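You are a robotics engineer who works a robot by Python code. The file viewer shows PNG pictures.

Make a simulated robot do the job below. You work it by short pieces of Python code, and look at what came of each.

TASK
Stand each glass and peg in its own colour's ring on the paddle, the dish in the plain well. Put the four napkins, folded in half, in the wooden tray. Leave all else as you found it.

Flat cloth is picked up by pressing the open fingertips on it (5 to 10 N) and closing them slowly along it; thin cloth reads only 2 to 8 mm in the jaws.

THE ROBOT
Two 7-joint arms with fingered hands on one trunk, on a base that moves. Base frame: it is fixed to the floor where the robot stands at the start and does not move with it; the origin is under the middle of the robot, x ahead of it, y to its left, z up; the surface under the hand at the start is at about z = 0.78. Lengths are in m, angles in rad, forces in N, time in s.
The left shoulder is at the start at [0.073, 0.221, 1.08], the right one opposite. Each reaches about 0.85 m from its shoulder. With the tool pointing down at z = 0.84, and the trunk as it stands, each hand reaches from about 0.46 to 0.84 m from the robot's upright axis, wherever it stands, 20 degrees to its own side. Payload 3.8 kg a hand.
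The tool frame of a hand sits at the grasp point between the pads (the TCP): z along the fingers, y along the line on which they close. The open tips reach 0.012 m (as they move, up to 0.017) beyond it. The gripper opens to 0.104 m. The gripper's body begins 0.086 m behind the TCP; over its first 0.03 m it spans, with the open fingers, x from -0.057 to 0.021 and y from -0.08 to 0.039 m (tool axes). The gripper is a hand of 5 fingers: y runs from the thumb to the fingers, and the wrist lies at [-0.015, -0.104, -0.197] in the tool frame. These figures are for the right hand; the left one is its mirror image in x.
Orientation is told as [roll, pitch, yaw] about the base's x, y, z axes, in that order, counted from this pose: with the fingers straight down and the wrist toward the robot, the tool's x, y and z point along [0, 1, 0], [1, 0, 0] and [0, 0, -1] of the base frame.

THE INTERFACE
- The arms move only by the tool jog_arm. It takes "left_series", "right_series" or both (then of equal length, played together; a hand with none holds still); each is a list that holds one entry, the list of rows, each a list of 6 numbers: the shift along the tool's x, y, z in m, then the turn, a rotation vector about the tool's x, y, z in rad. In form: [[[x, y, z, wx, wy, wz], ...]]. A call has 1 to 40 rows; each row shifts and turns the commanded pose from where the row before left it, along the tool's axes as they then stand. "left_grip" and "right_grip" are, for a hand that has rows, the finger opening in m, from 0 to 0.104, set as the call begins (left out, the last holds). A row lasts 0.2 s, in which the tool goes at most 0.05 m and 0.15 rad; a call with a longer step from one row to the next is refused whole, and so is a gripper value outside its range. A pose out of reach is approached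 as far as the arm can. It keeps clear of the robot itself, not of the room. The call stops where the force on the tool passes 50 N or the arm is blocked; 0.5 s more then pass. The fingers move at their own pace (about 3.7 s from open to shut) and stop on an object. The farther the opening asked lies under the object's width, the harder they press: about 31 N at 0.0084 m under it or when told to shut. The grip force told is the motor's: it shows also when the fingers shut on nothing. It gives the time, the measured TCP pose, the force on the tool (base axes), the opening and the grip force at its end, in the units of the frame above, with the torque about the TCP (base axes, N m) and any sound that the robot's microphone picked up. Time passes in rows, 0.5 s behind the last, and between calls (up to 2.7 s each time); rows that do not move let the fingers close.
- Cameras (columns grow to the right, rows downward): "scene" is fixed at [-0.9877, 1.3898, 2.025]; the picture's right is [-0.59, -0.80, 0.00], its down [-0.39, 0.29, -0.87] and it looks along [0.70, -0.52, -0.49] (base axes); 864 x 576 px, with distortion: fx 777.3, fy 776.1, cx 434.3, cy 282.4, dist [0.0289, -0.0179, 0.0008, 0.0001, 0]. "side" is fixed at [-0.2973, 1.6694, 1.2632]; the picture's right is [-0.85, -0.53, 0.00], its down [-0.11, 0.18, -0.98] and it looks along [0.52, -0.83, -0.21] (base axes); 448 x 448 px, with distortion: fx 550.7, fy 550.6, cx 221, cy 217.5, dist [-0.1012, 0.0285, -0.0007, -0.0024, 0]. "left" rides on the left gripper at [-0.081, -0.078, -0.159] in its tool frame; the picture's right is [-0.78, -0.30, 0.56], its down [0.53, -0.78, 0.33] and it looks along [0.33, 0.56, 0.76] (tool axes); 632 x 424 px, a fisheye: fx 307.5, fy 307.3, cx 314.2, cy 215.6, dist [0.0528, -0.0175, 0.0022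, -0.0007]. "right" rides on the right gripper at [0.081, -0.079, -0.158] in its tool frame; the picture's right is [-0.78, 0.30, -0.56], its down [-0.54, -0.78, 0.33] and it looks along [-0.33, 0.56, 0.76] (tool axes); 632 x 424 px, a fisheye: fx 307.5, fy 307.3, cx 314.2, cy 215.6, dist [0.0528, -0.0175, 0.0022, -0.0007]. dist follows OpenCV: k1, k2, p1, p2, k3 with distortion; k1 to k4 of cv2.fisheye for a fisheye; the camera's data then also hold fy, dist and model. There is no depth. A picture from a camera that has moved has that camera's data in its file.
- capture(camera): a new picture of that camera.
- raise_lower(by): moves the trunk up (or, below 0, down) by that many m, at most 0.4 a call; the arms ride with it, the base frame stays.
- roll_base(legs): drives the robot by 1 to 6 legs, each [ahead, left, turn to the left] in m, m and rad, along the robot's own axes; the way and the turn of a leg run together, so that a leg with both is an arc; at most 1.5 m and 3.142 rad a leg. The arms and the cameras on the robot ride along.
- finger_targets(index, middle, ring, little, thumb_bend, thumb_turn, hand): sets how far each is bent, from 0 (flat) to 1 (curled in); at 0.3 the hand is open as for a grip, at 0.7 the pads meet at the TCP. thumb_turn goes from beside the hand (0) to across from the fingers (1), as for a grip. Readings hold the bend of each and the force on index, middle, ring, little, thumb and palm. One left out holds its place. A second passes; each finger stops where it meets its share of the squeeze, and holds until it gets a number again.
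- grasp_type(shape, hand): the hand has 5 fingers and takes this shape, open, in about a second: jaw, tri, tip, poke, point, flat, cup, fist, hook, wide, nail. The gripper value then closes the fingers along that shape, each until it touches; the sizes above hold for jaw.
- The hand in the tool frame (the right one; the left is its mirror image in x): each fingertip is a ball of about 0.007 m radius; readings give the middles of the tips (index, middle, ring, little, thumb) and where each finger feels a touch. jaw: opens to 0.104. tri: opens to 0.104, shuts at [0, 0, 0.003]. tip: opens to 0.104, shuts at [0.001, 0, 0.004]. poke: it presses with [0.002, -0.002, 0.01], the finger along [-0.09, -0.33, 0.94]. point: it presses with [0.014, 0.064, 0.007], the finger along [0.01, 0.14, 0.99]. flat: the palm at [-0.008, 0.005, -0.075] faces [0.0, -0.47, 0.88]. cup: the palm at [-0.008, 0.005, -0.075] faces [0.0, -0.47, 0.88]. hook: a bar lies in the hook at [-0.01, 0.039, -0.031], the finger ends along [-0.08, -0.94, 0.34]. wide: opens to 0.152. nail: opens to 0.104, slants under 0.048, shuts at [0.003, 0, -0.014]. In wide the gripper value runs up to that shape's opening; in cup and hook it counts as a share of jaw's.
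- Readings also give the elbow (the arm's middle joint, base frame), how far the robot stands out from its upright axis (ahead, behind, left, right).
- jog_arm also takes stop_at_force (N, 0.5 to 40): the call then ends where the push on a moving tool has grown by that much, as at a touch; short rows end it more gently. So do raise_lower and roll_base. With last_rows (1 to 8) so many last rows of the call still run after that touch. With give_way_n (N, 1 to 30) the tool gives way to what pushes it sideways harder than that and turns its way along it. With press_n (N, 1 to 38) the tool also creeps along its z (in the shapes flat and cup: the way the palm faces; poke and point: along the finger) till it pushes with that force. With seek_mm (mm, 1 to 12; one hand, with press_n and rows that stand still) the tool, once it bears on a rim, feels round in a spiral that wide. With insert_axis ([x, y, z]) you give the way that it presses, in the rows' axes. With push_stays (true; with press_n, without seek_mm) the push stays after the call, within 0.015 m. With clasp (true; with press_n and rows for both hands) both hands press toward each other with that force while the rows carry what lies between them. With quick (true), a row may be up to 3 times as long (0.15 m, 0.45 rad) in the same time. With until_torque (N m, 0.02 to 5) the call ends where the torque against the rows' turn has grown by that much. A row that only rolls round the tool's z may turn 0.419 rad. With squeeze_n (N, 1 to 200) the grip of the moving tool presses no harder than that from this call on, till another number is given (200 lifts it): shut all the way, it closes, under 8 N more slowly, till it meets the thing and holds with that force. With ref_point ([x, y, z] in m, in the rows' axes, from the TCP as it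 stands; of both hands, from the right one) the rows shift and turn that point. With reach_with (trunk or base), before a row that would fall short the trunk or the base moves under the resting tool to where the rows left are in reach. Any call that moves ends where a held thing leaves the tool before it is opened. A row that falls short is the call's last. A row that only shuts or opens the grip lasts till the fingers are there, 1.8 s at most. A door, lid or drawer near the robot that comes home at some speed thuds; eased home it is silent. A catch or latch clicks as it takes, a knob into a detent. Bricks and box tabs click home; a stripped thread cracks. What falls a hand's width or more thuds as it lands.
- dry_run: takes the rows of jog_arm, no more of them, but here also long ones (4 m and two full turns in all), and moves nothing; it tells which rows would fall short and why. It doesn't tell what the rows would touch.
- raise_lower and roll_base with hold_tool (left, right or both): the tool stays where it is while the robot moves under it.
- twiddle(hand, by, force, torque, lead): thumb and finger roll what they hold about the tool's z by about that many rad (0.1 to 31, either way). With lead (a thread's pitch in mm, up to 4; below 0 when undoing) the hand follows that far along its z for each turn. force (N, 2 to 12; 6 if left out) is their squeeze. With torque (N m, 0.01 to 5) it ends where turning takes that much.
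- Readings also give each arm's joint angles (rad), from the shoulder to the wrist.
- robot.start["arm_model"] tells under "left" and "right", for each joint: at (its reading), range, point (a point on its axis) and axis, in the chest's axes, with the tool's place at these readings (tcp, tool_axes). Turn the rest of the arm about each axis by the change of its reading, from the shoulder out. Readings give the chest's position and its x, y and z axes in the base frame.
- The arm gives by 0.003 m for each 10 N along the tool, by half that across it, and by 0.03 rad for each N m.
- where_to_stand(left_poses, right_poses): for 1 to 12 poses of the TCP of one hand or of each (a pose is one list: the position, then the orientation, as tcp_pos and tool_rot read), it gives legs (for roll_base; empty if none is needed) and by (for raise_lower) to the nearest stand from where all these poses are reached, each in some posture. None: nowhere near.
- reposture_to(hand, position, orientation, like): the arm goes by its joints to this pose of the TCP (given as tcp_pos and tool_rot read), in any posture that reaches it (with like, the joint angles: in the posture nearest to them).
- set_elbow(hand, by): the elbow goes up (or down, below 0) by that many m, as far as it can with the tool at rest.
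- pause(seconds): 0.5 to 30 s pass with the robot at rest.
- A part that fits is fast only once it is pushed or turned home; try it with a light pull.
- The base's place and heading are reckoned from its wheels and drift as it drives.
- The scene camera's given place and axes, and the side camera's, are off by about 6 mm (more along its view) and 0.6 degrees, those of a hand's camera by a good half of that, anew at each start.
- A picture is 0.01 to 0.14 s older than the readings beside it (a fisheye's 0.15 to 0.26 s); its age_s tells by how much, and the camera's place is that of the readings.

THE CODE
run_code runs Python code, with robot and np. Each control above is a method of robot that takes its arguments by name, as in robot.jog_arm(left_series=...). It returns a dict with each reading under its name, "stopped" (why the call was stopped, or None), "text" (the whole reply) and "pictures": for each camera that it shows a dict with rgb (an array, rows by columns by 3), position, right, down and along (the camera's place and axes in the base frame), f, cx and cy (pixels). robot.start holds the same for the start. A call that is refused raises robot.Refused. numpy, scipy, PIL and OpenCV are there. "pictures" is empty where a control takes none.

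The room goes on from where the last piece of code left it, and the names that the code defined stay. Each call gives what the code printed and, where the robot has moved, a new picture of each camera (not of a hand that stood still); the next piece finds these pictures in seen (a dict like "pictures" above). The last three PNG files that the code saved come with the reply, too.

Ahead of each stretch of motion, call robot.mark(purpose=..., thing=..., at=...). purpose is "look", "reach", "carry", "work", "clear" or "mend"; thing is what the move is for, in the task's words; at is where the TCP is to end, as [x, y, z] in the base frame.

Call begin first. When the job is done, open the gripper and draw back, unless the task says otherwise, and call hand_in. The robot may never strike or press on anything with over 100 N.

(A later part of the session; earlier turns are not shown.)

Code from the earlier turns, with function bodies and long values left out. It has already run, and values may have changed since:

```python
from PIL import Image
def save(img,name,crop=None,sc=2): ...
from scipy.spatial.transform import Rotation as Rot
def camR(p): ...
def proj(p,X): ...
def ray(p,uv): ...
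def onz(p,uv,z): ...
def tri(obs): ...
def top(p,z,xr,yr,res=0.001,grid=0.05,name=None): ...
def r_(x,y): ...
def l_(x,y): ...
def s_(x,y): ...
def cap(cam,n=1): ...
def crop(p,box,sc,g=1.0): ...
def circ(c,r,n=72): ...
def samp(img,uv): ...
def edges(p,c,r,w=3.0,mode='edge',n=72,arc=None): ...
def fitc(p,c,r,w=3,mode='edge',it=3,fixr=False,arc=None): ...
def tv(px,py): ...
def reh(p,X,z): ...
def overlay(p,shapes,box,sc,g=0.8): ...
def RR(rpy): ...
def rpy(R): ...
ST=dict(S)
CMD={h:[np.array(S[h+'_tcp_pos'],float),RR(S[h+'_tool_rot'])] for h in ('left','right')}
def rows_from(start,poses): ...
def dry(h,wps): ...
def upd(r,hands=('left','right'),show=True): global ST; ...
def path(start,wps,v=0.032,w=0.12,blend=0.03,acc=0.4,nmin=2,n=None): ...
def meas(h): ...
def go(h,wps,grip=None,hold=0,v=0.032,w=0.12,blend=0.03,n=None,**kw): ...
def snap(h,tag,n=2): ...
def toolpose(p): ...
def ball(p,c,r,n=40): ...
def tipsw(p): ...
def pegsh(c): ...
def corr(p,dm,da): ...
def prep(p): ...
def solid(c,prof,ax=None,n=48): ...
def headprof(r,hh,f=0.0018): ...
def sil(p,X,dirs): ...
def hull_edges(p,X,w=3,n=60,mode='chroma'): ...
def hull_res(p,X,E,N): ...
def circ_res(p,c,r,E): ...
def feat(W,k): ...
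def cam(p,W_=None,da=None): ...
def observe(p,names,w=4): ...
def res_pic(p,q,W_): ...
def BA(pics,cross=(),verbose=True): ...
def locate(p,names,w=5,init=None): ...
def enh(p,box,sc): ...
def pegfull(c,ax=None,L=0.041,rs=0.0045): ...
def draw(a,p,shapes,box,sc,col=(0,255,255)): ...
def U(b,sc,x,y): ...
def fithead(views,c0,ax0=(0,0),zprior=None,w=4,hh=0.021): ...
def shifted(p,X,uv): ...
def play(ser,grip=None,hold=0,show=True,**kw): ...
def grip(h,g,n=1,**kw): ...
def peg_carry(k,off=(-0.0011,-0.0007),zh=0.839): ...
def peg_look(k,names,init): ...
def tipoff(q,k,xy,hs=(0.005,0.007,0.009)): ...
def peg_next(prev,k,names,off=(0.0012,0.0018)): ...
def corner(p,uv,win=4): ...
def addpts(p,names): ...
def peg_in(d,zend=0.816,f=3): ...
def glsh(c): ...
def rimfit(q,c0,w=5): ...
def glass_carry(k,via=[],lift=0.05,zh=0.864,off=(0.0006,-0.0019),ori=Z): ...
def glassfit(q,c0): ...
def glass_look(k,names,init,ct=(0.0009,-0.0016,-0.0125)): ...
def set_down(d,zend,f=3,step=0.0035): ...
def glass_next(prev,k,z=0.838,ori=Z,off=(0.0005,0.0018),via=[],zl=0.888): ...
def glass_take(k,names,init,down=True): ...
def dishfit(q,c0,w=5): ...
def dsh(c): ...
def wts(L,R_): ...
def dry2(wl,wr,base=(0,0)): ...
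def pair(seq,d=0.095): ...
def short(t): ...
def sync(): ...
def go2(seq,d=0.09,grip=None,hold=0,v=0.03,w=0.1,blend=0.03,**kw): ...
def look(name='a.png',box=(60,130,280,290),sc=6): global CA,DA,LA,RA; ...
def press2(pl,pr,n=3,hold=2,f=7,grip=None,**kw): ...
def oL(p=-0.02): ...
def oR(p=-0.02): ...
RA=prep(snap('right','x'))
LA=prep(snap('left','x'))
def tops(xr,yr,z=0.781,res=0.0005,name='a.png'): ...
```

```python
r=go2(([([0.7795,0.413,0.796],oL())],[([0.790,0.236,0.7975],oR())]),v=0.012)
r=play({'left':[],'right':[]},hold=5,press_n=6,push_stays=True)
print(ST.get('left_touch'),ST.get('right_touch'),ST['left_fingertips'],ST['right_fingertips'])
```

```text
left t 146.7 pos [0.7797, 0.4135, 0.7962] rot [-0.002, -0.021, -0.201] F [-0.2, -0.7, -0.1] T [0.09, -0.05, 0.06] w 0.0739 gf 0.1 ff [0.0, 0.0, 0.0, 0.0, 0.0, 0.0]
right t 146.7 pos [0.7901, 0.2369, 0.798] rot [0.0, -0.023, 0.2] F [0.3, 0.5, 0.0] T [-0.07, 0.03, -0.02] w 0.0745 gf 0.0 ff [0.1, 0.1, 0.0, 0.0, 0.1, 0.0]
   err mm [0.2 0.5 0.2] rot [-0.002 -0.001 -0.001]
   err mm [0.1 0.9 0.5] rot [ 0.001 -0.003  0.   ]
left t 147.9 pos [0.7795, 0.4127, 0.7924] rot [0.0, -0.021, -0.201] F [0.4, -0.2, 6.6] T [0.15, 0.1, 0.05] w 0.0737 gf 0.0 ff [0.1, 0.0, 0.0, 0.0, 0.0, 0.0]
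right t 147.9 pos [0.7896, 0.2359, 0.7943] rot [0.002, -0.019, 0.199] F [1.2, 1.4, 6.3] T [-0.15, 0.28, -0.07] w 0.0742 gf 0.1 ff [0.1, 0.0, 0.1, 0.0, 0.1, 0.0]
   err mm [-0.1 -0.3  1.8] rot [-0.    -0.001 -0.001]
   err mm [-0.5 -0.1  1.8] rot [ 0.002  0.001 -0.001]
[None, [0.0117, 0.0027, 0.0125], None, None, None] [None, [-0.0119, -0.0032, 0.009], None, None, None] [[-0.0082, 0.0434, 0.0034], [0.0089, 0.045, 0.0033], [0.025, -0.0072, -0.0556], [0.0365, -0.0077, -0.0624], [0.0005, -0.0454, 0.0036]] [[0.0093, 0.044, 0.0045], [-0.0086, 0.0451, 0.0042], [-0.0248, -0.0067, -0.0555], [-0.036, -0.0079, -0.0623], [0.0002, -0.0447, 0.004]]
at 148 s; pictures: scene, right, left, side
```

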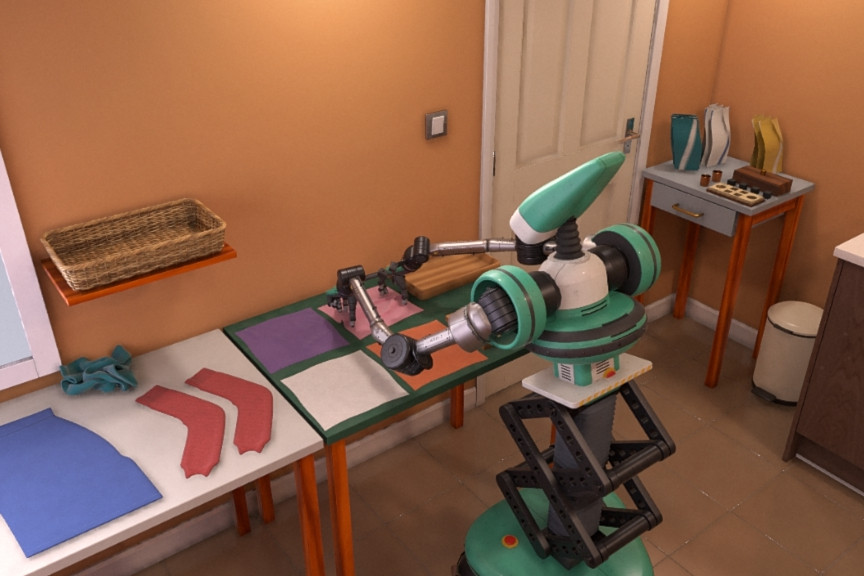

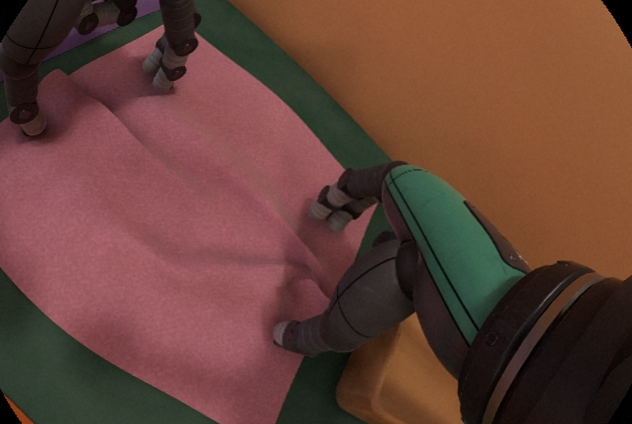

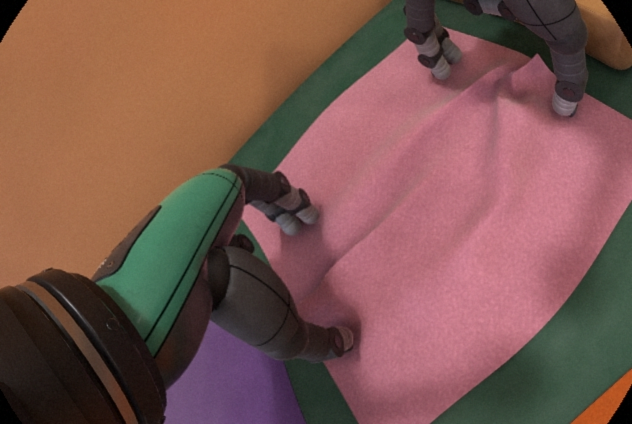

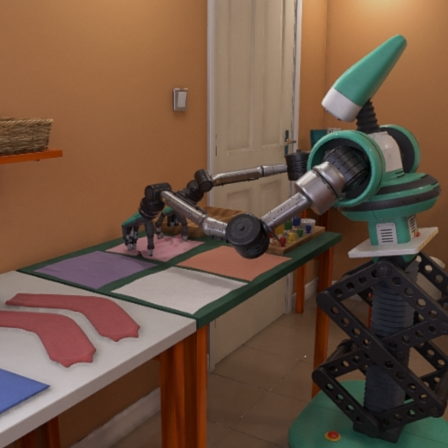

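```python
robot.mark(purpose='work',thing='pink napkin',at=[0.785,0.325,0.794])
def press2(pl,pr,n=3,hold=2,f=7,grip=None,**kw):
    ser={}
    for h,o in (('left',pl),('right',pr)):
        R0_=CMD[h][1];rv=Rot.from_matrix(R0_.T@RR(o)).as_rotvec()
        ser[h]=[(CMD[h][0].copy(),R0_@Rot.from_rotvec(rv*(i+1)/n).as_matrix()) for i in range(n)]
    r=play(ser,grip,hold,press_n=f,**kw)
    for h in ('left','right'): print('  ',h,'tips',[r[h+'_fingertips'][i] for i in (0,1,4)],'touch',r.get(h+'_touch'))
    return r
def zoom(name='a.png',n=2):
    global RA,LA
    RA=prep(snap('right','x',n));LA=prep(snap('left','x',n))
    Image.fromarray(np.vstack([np.hstack([crop(RA,(0,30,220,180),4,0.65),crop(LA,(412,30,632,180),4,0.65)]),np.hstack([crop(LA,(212,195,432,365),4,0.65),crop(RA,(200,195,420,365),4,0.65)])])).save(name)
r=press2(oL(-0.015),oR(-0.012),n=1,hold=6,f=6,grip=0.04,push_stays=True)
zoom()
```

```text
left t 149.8 pos [0.7808, 0.4127, 0.7919] rot [0.003, -0.021, -0.201] F [2.1, -0.1, 5.1] T [-0.01, -0.14, 0.08] w 0.02 gf 2.6 ff [0.1, 0.0, 0.0, 0.1, 0.1, 0.0]
right t 149.8 pos [0.7918, 0.2359, 0.7932] rot [-0.002, -0.017, 0.199] F [3.2, 1.3, 6.4] T [-0.02, -0.09, -0.06] w 0.0217 gf 3.7 ff [0.0, 0.1, 0.0, 0.0, 0.0, 0.0]
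   err mm [ 1.2 -0.3  1.8] rot [ 0.002 -0.006 -0.001]
   err mm [ 1.7 -0.1  1.8] rot [-0.001 -0.005 -0.001]
   left tips [[-0.0075, 0.0118, 0.003], [0.0089, 0.0133, 0.0017], [-0.0004, -0.014, 0.0008]] touch None
   right tips [[0.008, 0.0132, 0.0027], [-0.0099, 0.0141, 0.0024], [0.0012, -0.0123, 0.0006]] touch None
at 150 s; pictures: scene, right, left, side, a.png
```

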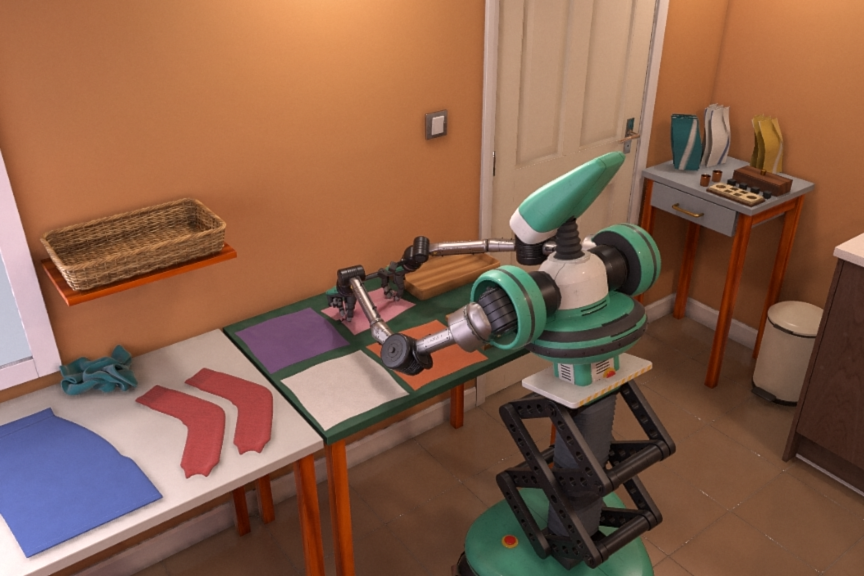

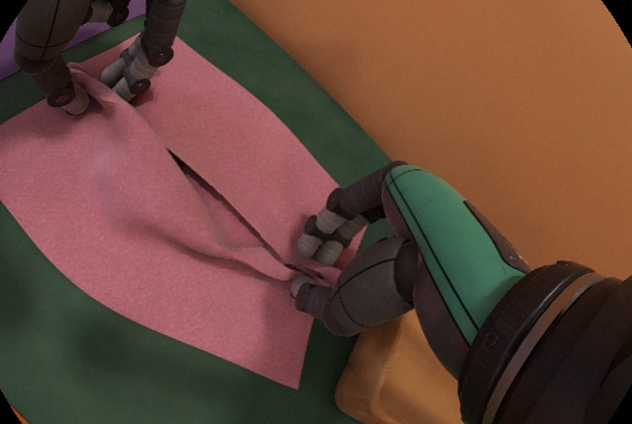

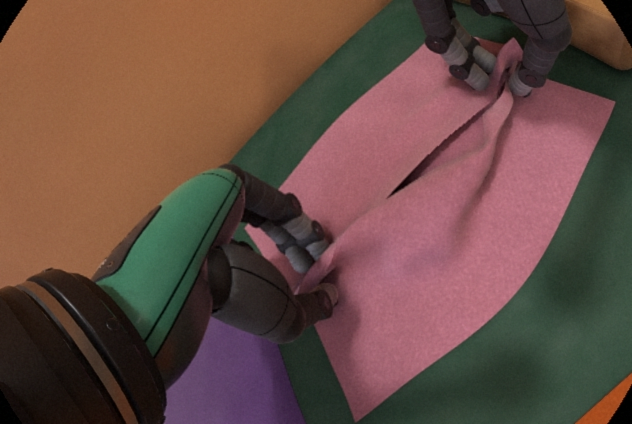

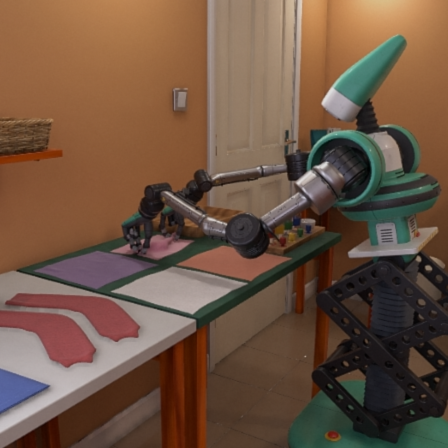

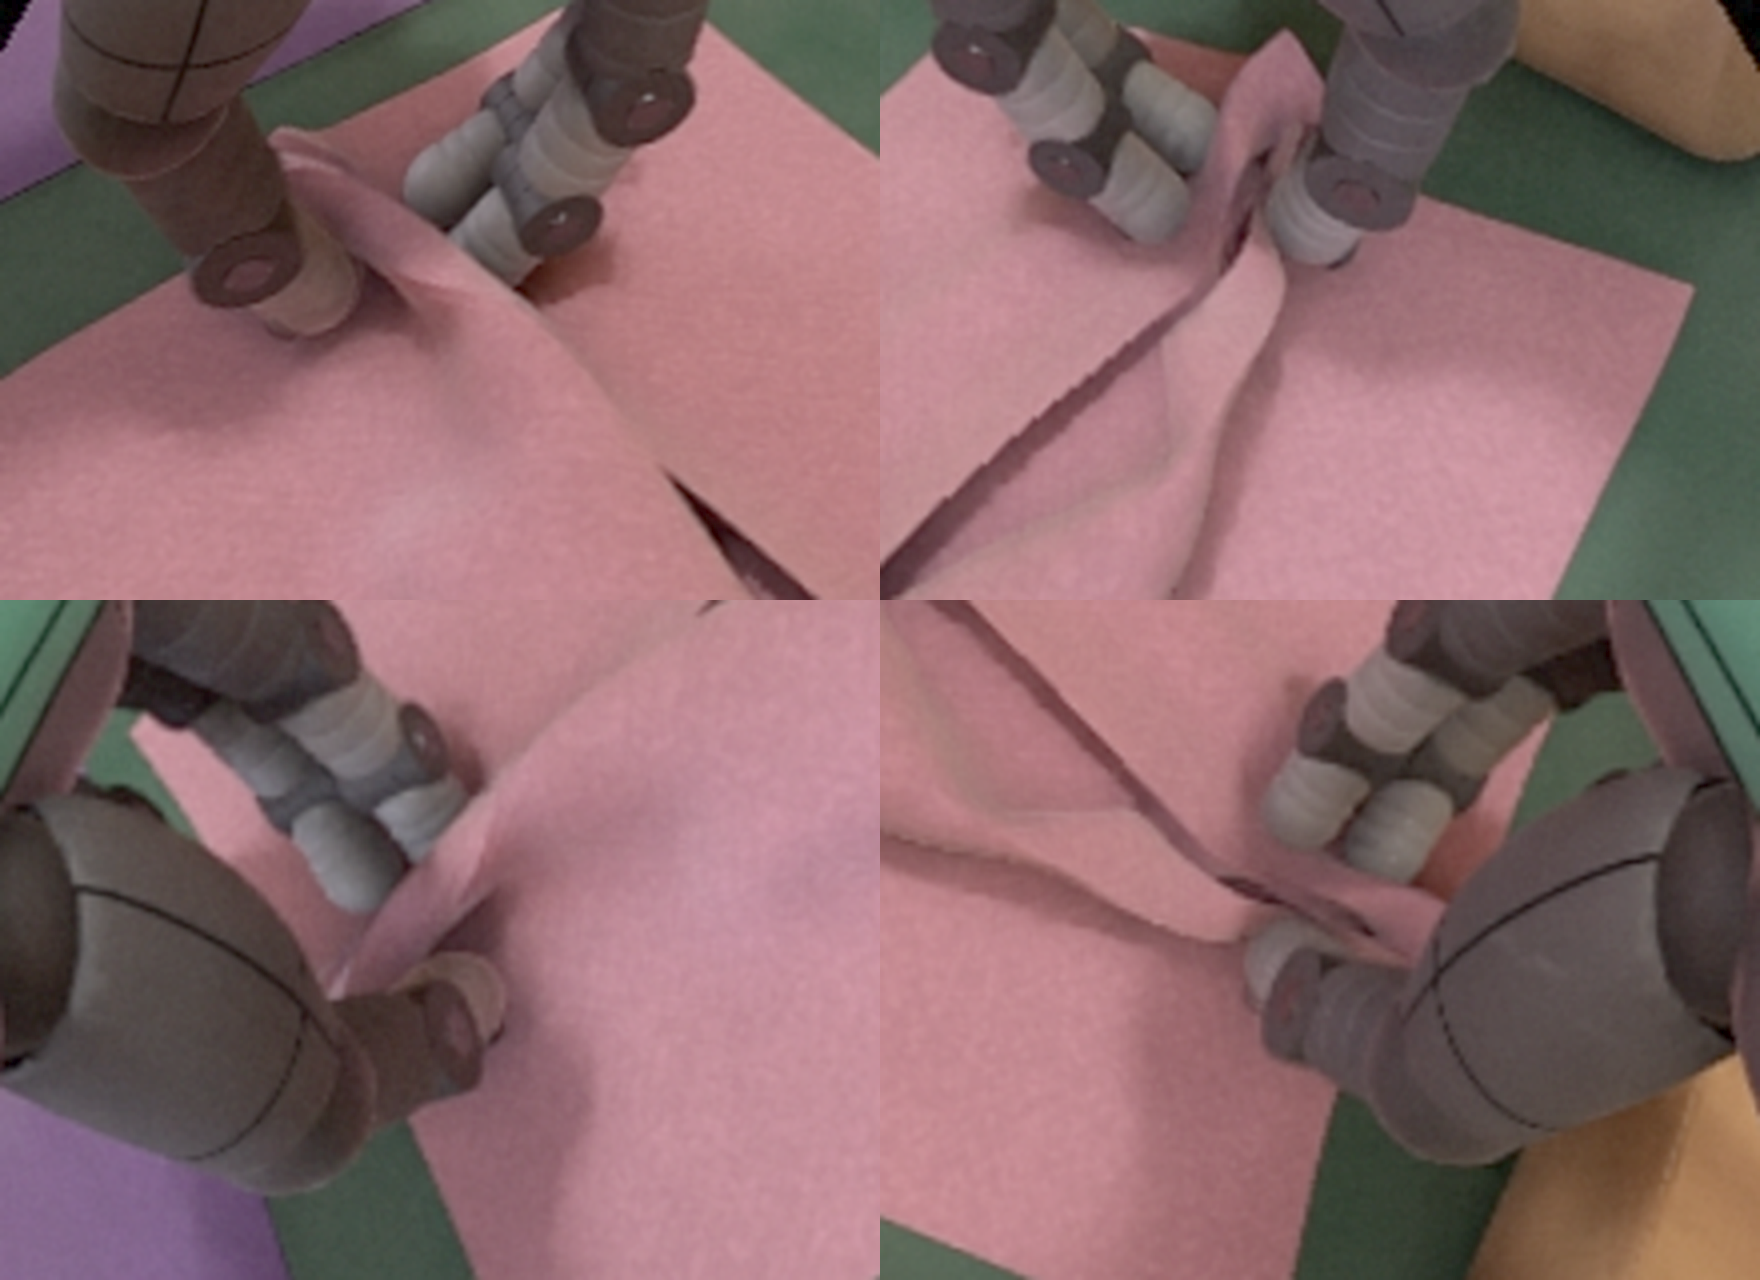

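```python
r=press2(oL(-0.015),oR(-0.012),n=1,hold=8,f=3,grip=0.0)
zoom()
tops((0.6,0.98),(0.15,0.52),name='b.png')
```

```text
left t 152.6 pos [0.7793, 0.4124, 0.7948] rot [0.001, -0.019, -0.201] F [-0.3, -3.0, 5.2] T [0.05, 0.02, 0.04] w 0.0 gf 20.2 ff [0.0, 0.0, 0.1, 0.0, 0.0, 0.0]
right t 152.6 pos [0.7897, 0.2381, 0.7954] rot [-0.002, -0.014, 0.202] F [0.3, 3.4, 3.1] T [0.02, -0.02, 0.02] w 0.0 gf 20.1 ff [0.1, 0.0, 0.0, 0.0, 0.0, 0.1]
   err mm [-0.3 -0.6  0.9] rot [ 0.    -0.004 -0.001]
   err mm [-0.4  2.1  0.9] rot [-0.002 -0.002  0.002]
   left tips [[-0.0057, 0.0063, 0.0048], [0.0071, 0.0027, 0.0035], [-0.0021, -0.0081, 0.0028]] touch None
   right tips [[0.0088, 0.0055, 0.0053], [-0.0107, 0.0044, 0.0027], [0.0001, -0.0085, 0.0016]] touch None
at 153 s; pictures: scene, right, left, side, a.png, b.png
```

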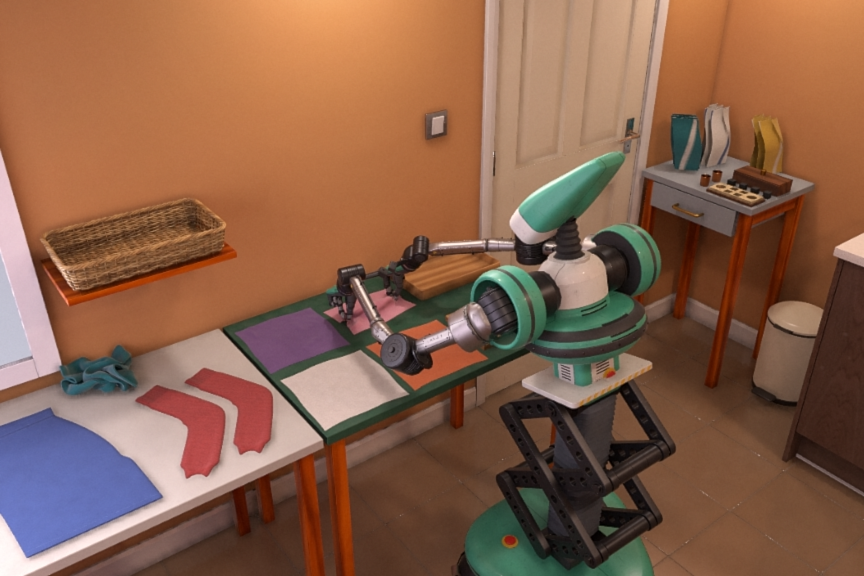

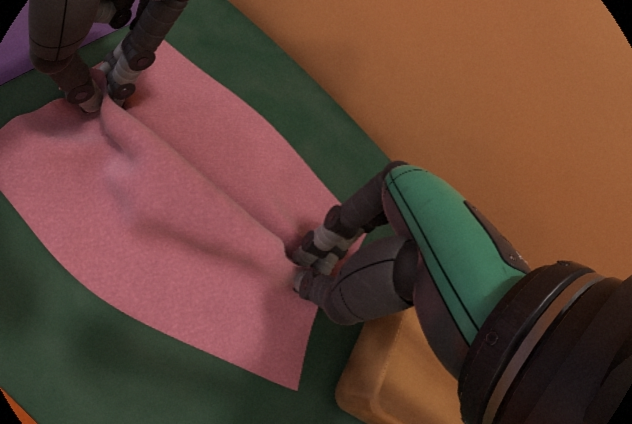

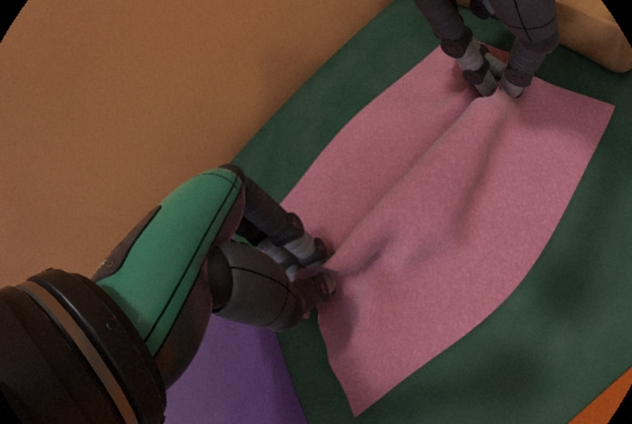

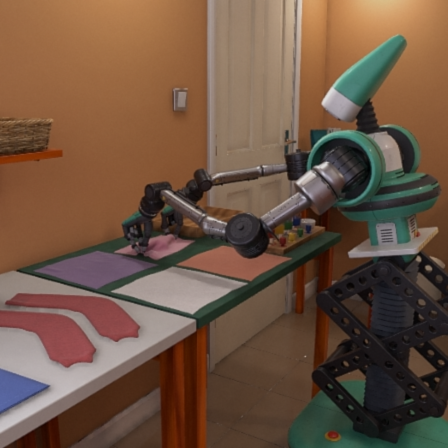

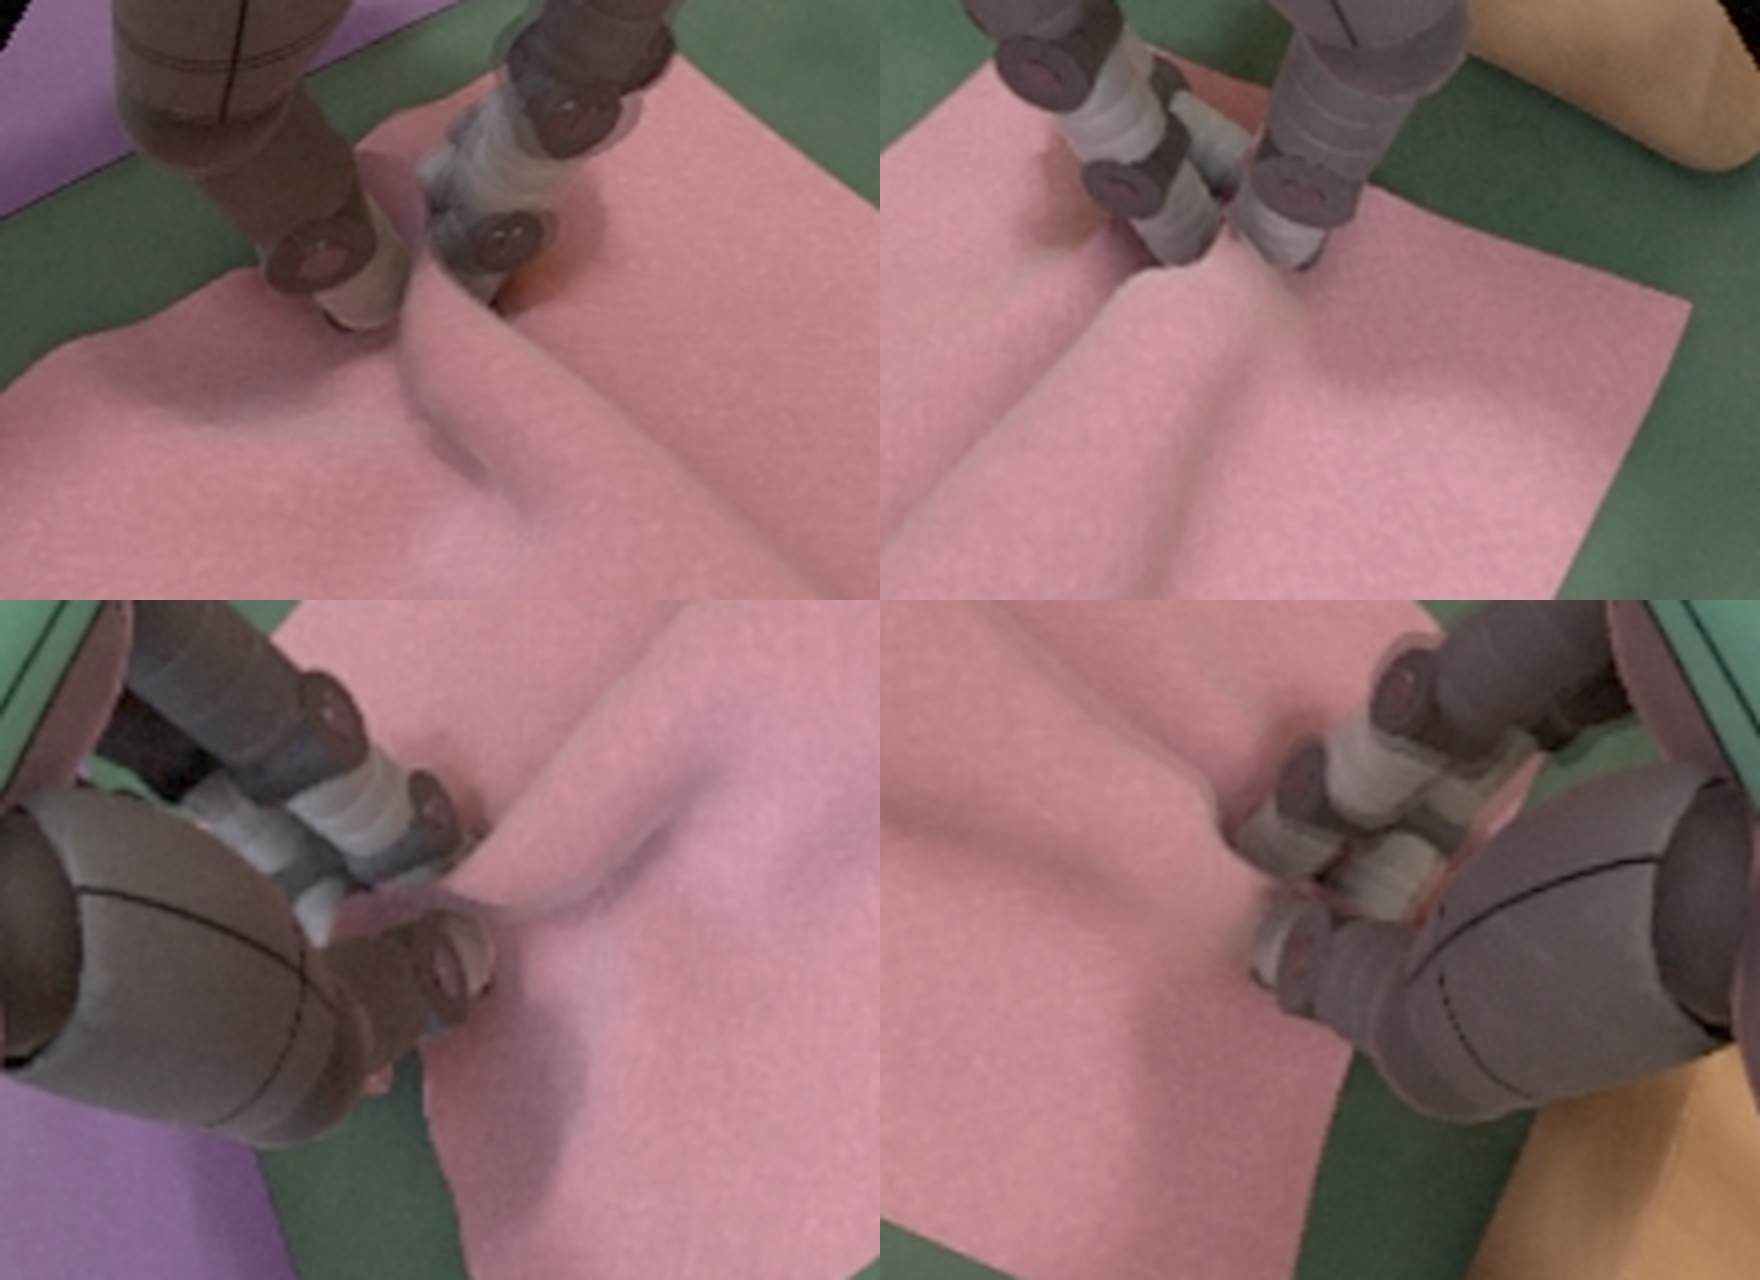

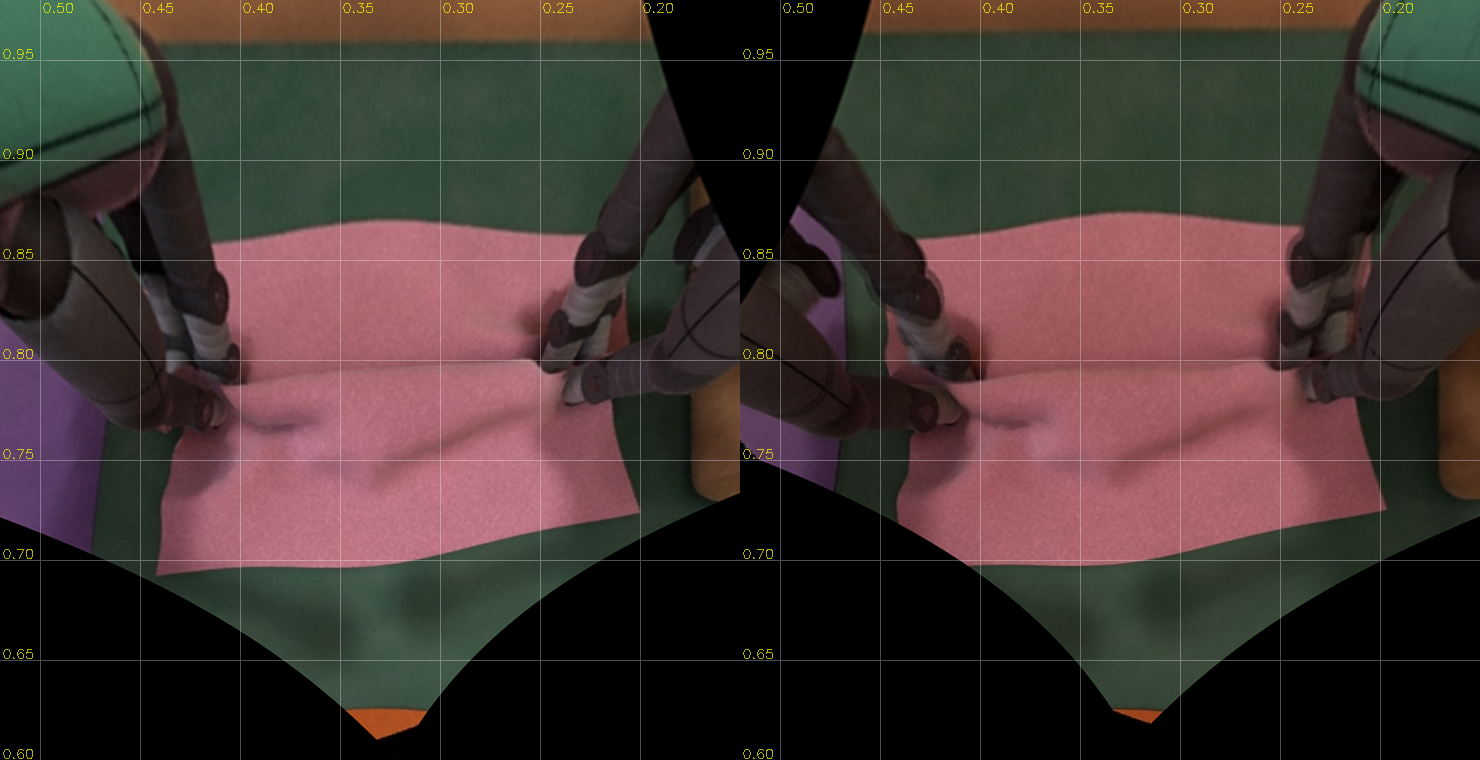

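```python
robot.mark(purpose='carry',thing='pink napkin',at=[0.78,0.009,0.80])
def views(name='b.png',bd=(90,150,250,280),bc=(300,215,460,345),sc=5.8):
    global CA,DA
    CA=cap('scene',2);DA=cap('side',2)
    Image.fromarray(np.hstack([crop(DA,bd,sc,0.7),crop(CA,bc,sc,0.7)])).save(name)
r=go2(([([0.78,0.411,0.81],oL()),([0.785,0.411,0.925],oL())],[([0.79,0.239,0.81],oR()),([0.785,0.239,0.925],oR())]),v=0.018,hold=3)
print(ST['left_fingertips'],ST['right_fingertips'])
look();views()
```

```text
left t 156.1 pos [0.7851, 0.411, 0.9227] rot [0.0, -0.014, -0.201] F [-0.1, -0.6, -0.1] T [0.05, -0.03, 0.02] w 0.0 gf 19.7 ff [0.0, 0.0, 0.0, 0.0, 0.0, 0.0]
right t 156.1 pos [0.785, 0.2387, 0.9233] rot [-0.002, -0.016, 0.2] F [0.4, 1.1, 0.0] T [-0.11, 0.05, -0.05] w 0.0 gf 19.9 ff [0.0, 0.1, 0.0, 0.0, 0.0, 0.0]
   err mm [ 0.1  0.  -2.3] rot [ 0.001  0.006 -0.001]
   err mm [-0.  -0.3 -1.7] rot [-0.003  0.004 -0.   ]
[[-0.0099, 0.003, 0.0038], [0.0118, -0.0021, 0.0021], [0.0248, -0.005, -0.0659], [0.0374, -0.0045, -0.0709], [-0.0021, -0.0076, 0.0023]] [[0.0064, 0.0049, 0.0042], [-0.0084, 0.0055, 0.0028], [-0.0253, -0.0045, -0.066], [-0.037, -0.0052, -0.0694], [0.0001, -0.0085, 0.0016]]
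at 156 s; pictures: scene, right, left, side, a.png, b.png
```

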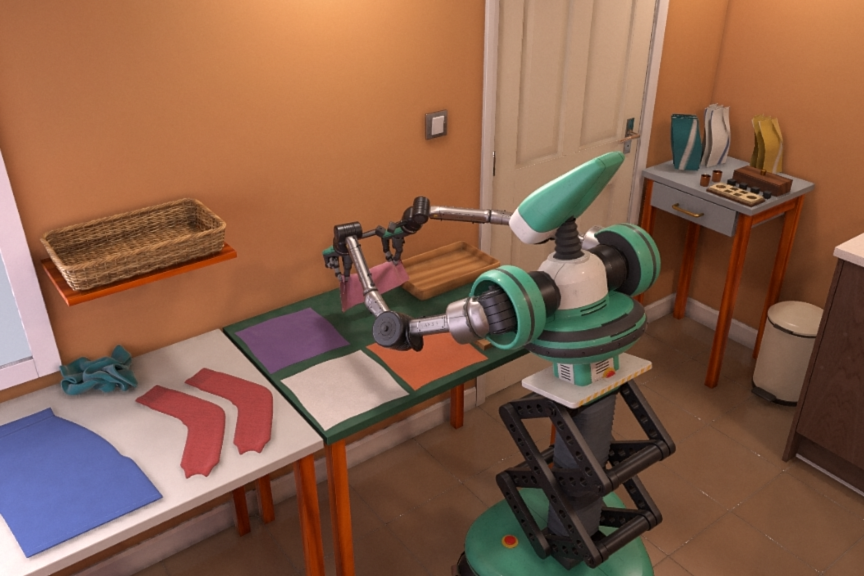

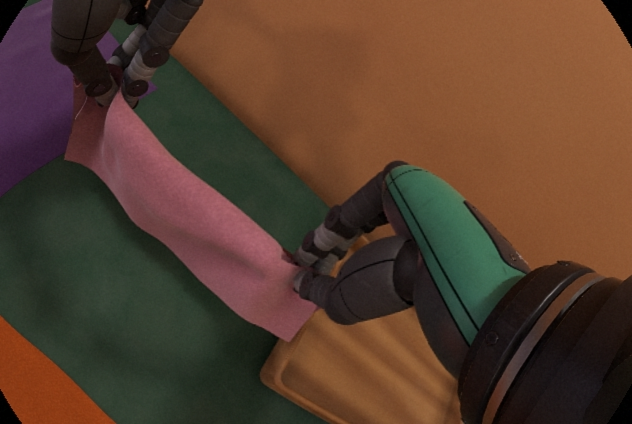

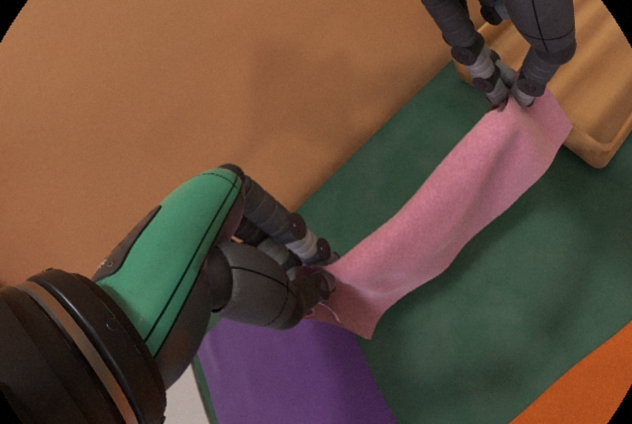

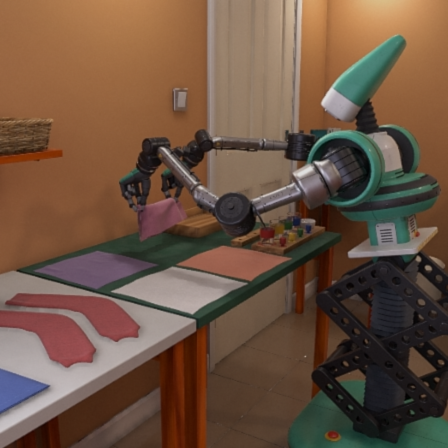

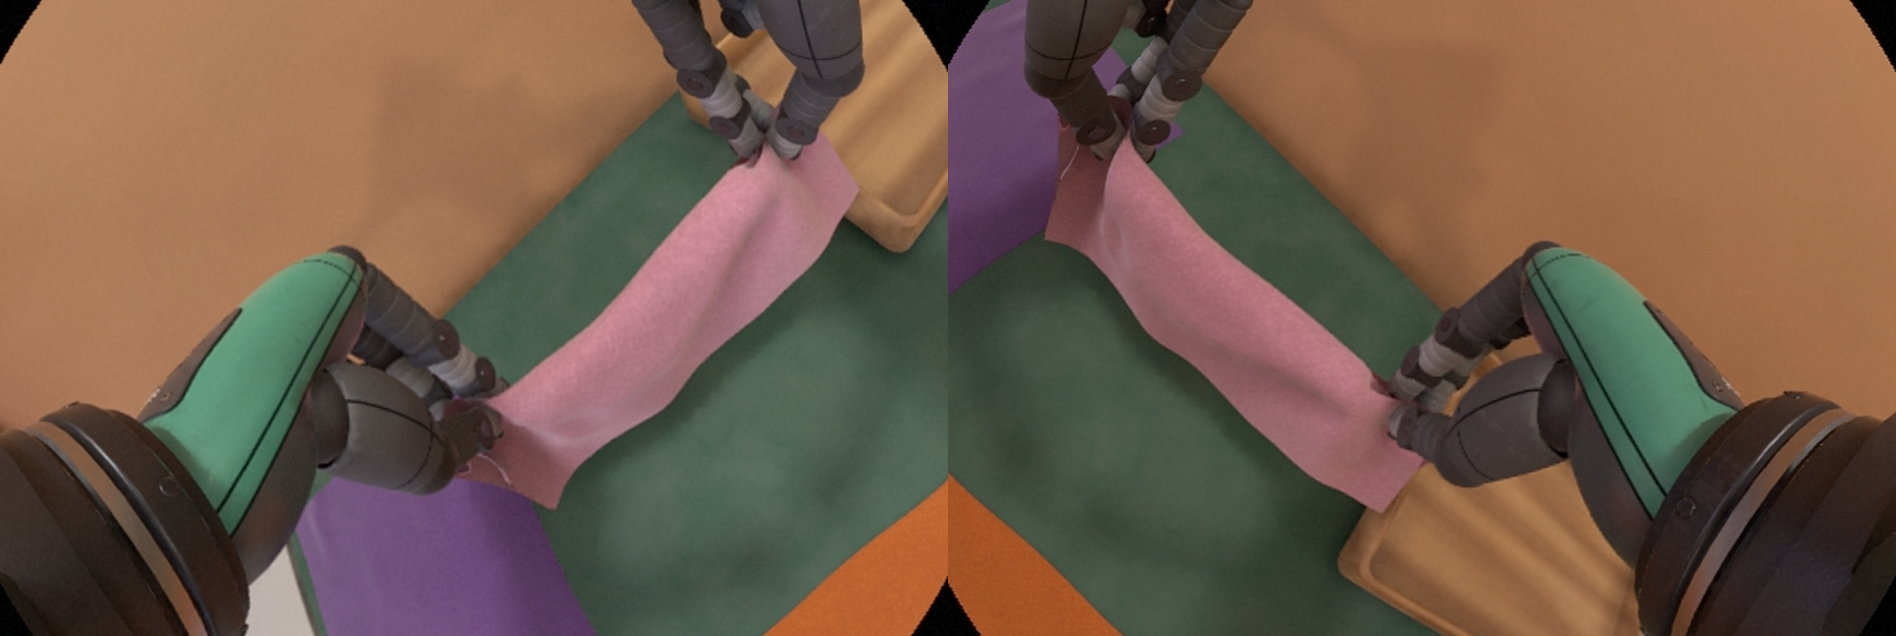

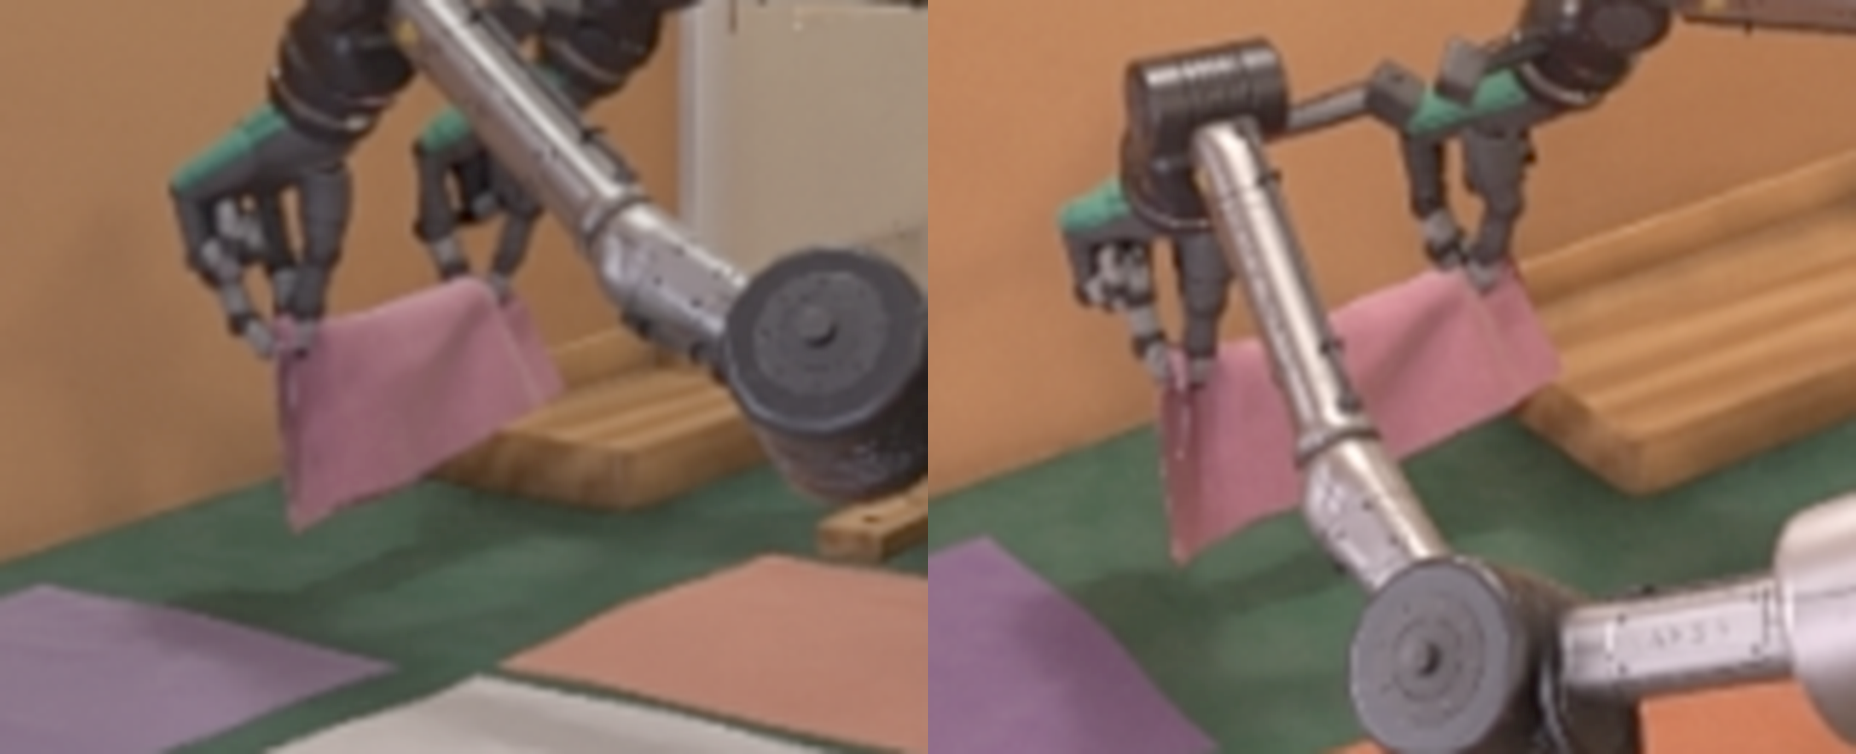

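```python
D_=0.086
seq=[(0.86,0.17,0.94,-0.25),(0.90,0.012,0.935,-0.4),(0.903,0.012,0.895,-0.4)]
lay=[(0.893,0.012,0.868,-0.4),(0.865,0.012,0.853,-0.4),(0.835,0.012,0.83,-0.37),(0.812,0.012,0.803,-0.33)]
t=dry2(*pair(seq+lay,D_),None);print(t); assert 'every row' in t
r=go2(seq,D_,v=0.024,hold=4,blend=0.02)
print(ST['left_elbow'],ST['right_elbow'])
look();views(bd=(110,160,270,290),bc=(350,205,510,335))
```

```text
every row is in reach
left t 161.7 pos [0.9025, 0.0985, 0.8924] rot [-0.001, -0.394, -0.197] F [-0.1, -1.0, 0.0] T [0.06, -0.01, 0.08] w 0.0 gf 19.8 ff [0.1, 0.0, 0.1, 0.0, 0.1, 0.0]
right t 161.7 pos [0.9031, -0.0743, 0.8935] rot [0.0, -0.401, 0.201] F [0.1, 1.0, 0.0] T [-0.08, 0.01, -0.07] w 0.0 gf 20.2 ff [0.1, 0.0, 0.0, 0.0, 0.0, 0.0]
   err mm [-0.5  0.5 -2.6] rot [0.    0.006 0.003]
   err mm [ 0.1 -0.3 -1.5] rot [ 0.    -0.001  0.001]
[0.4519, 0.3111, 1.0051] [0.4269, -0.236, 1.0511]
at 162 s; pictures: scene, right, left, side, a.png, b.png
```

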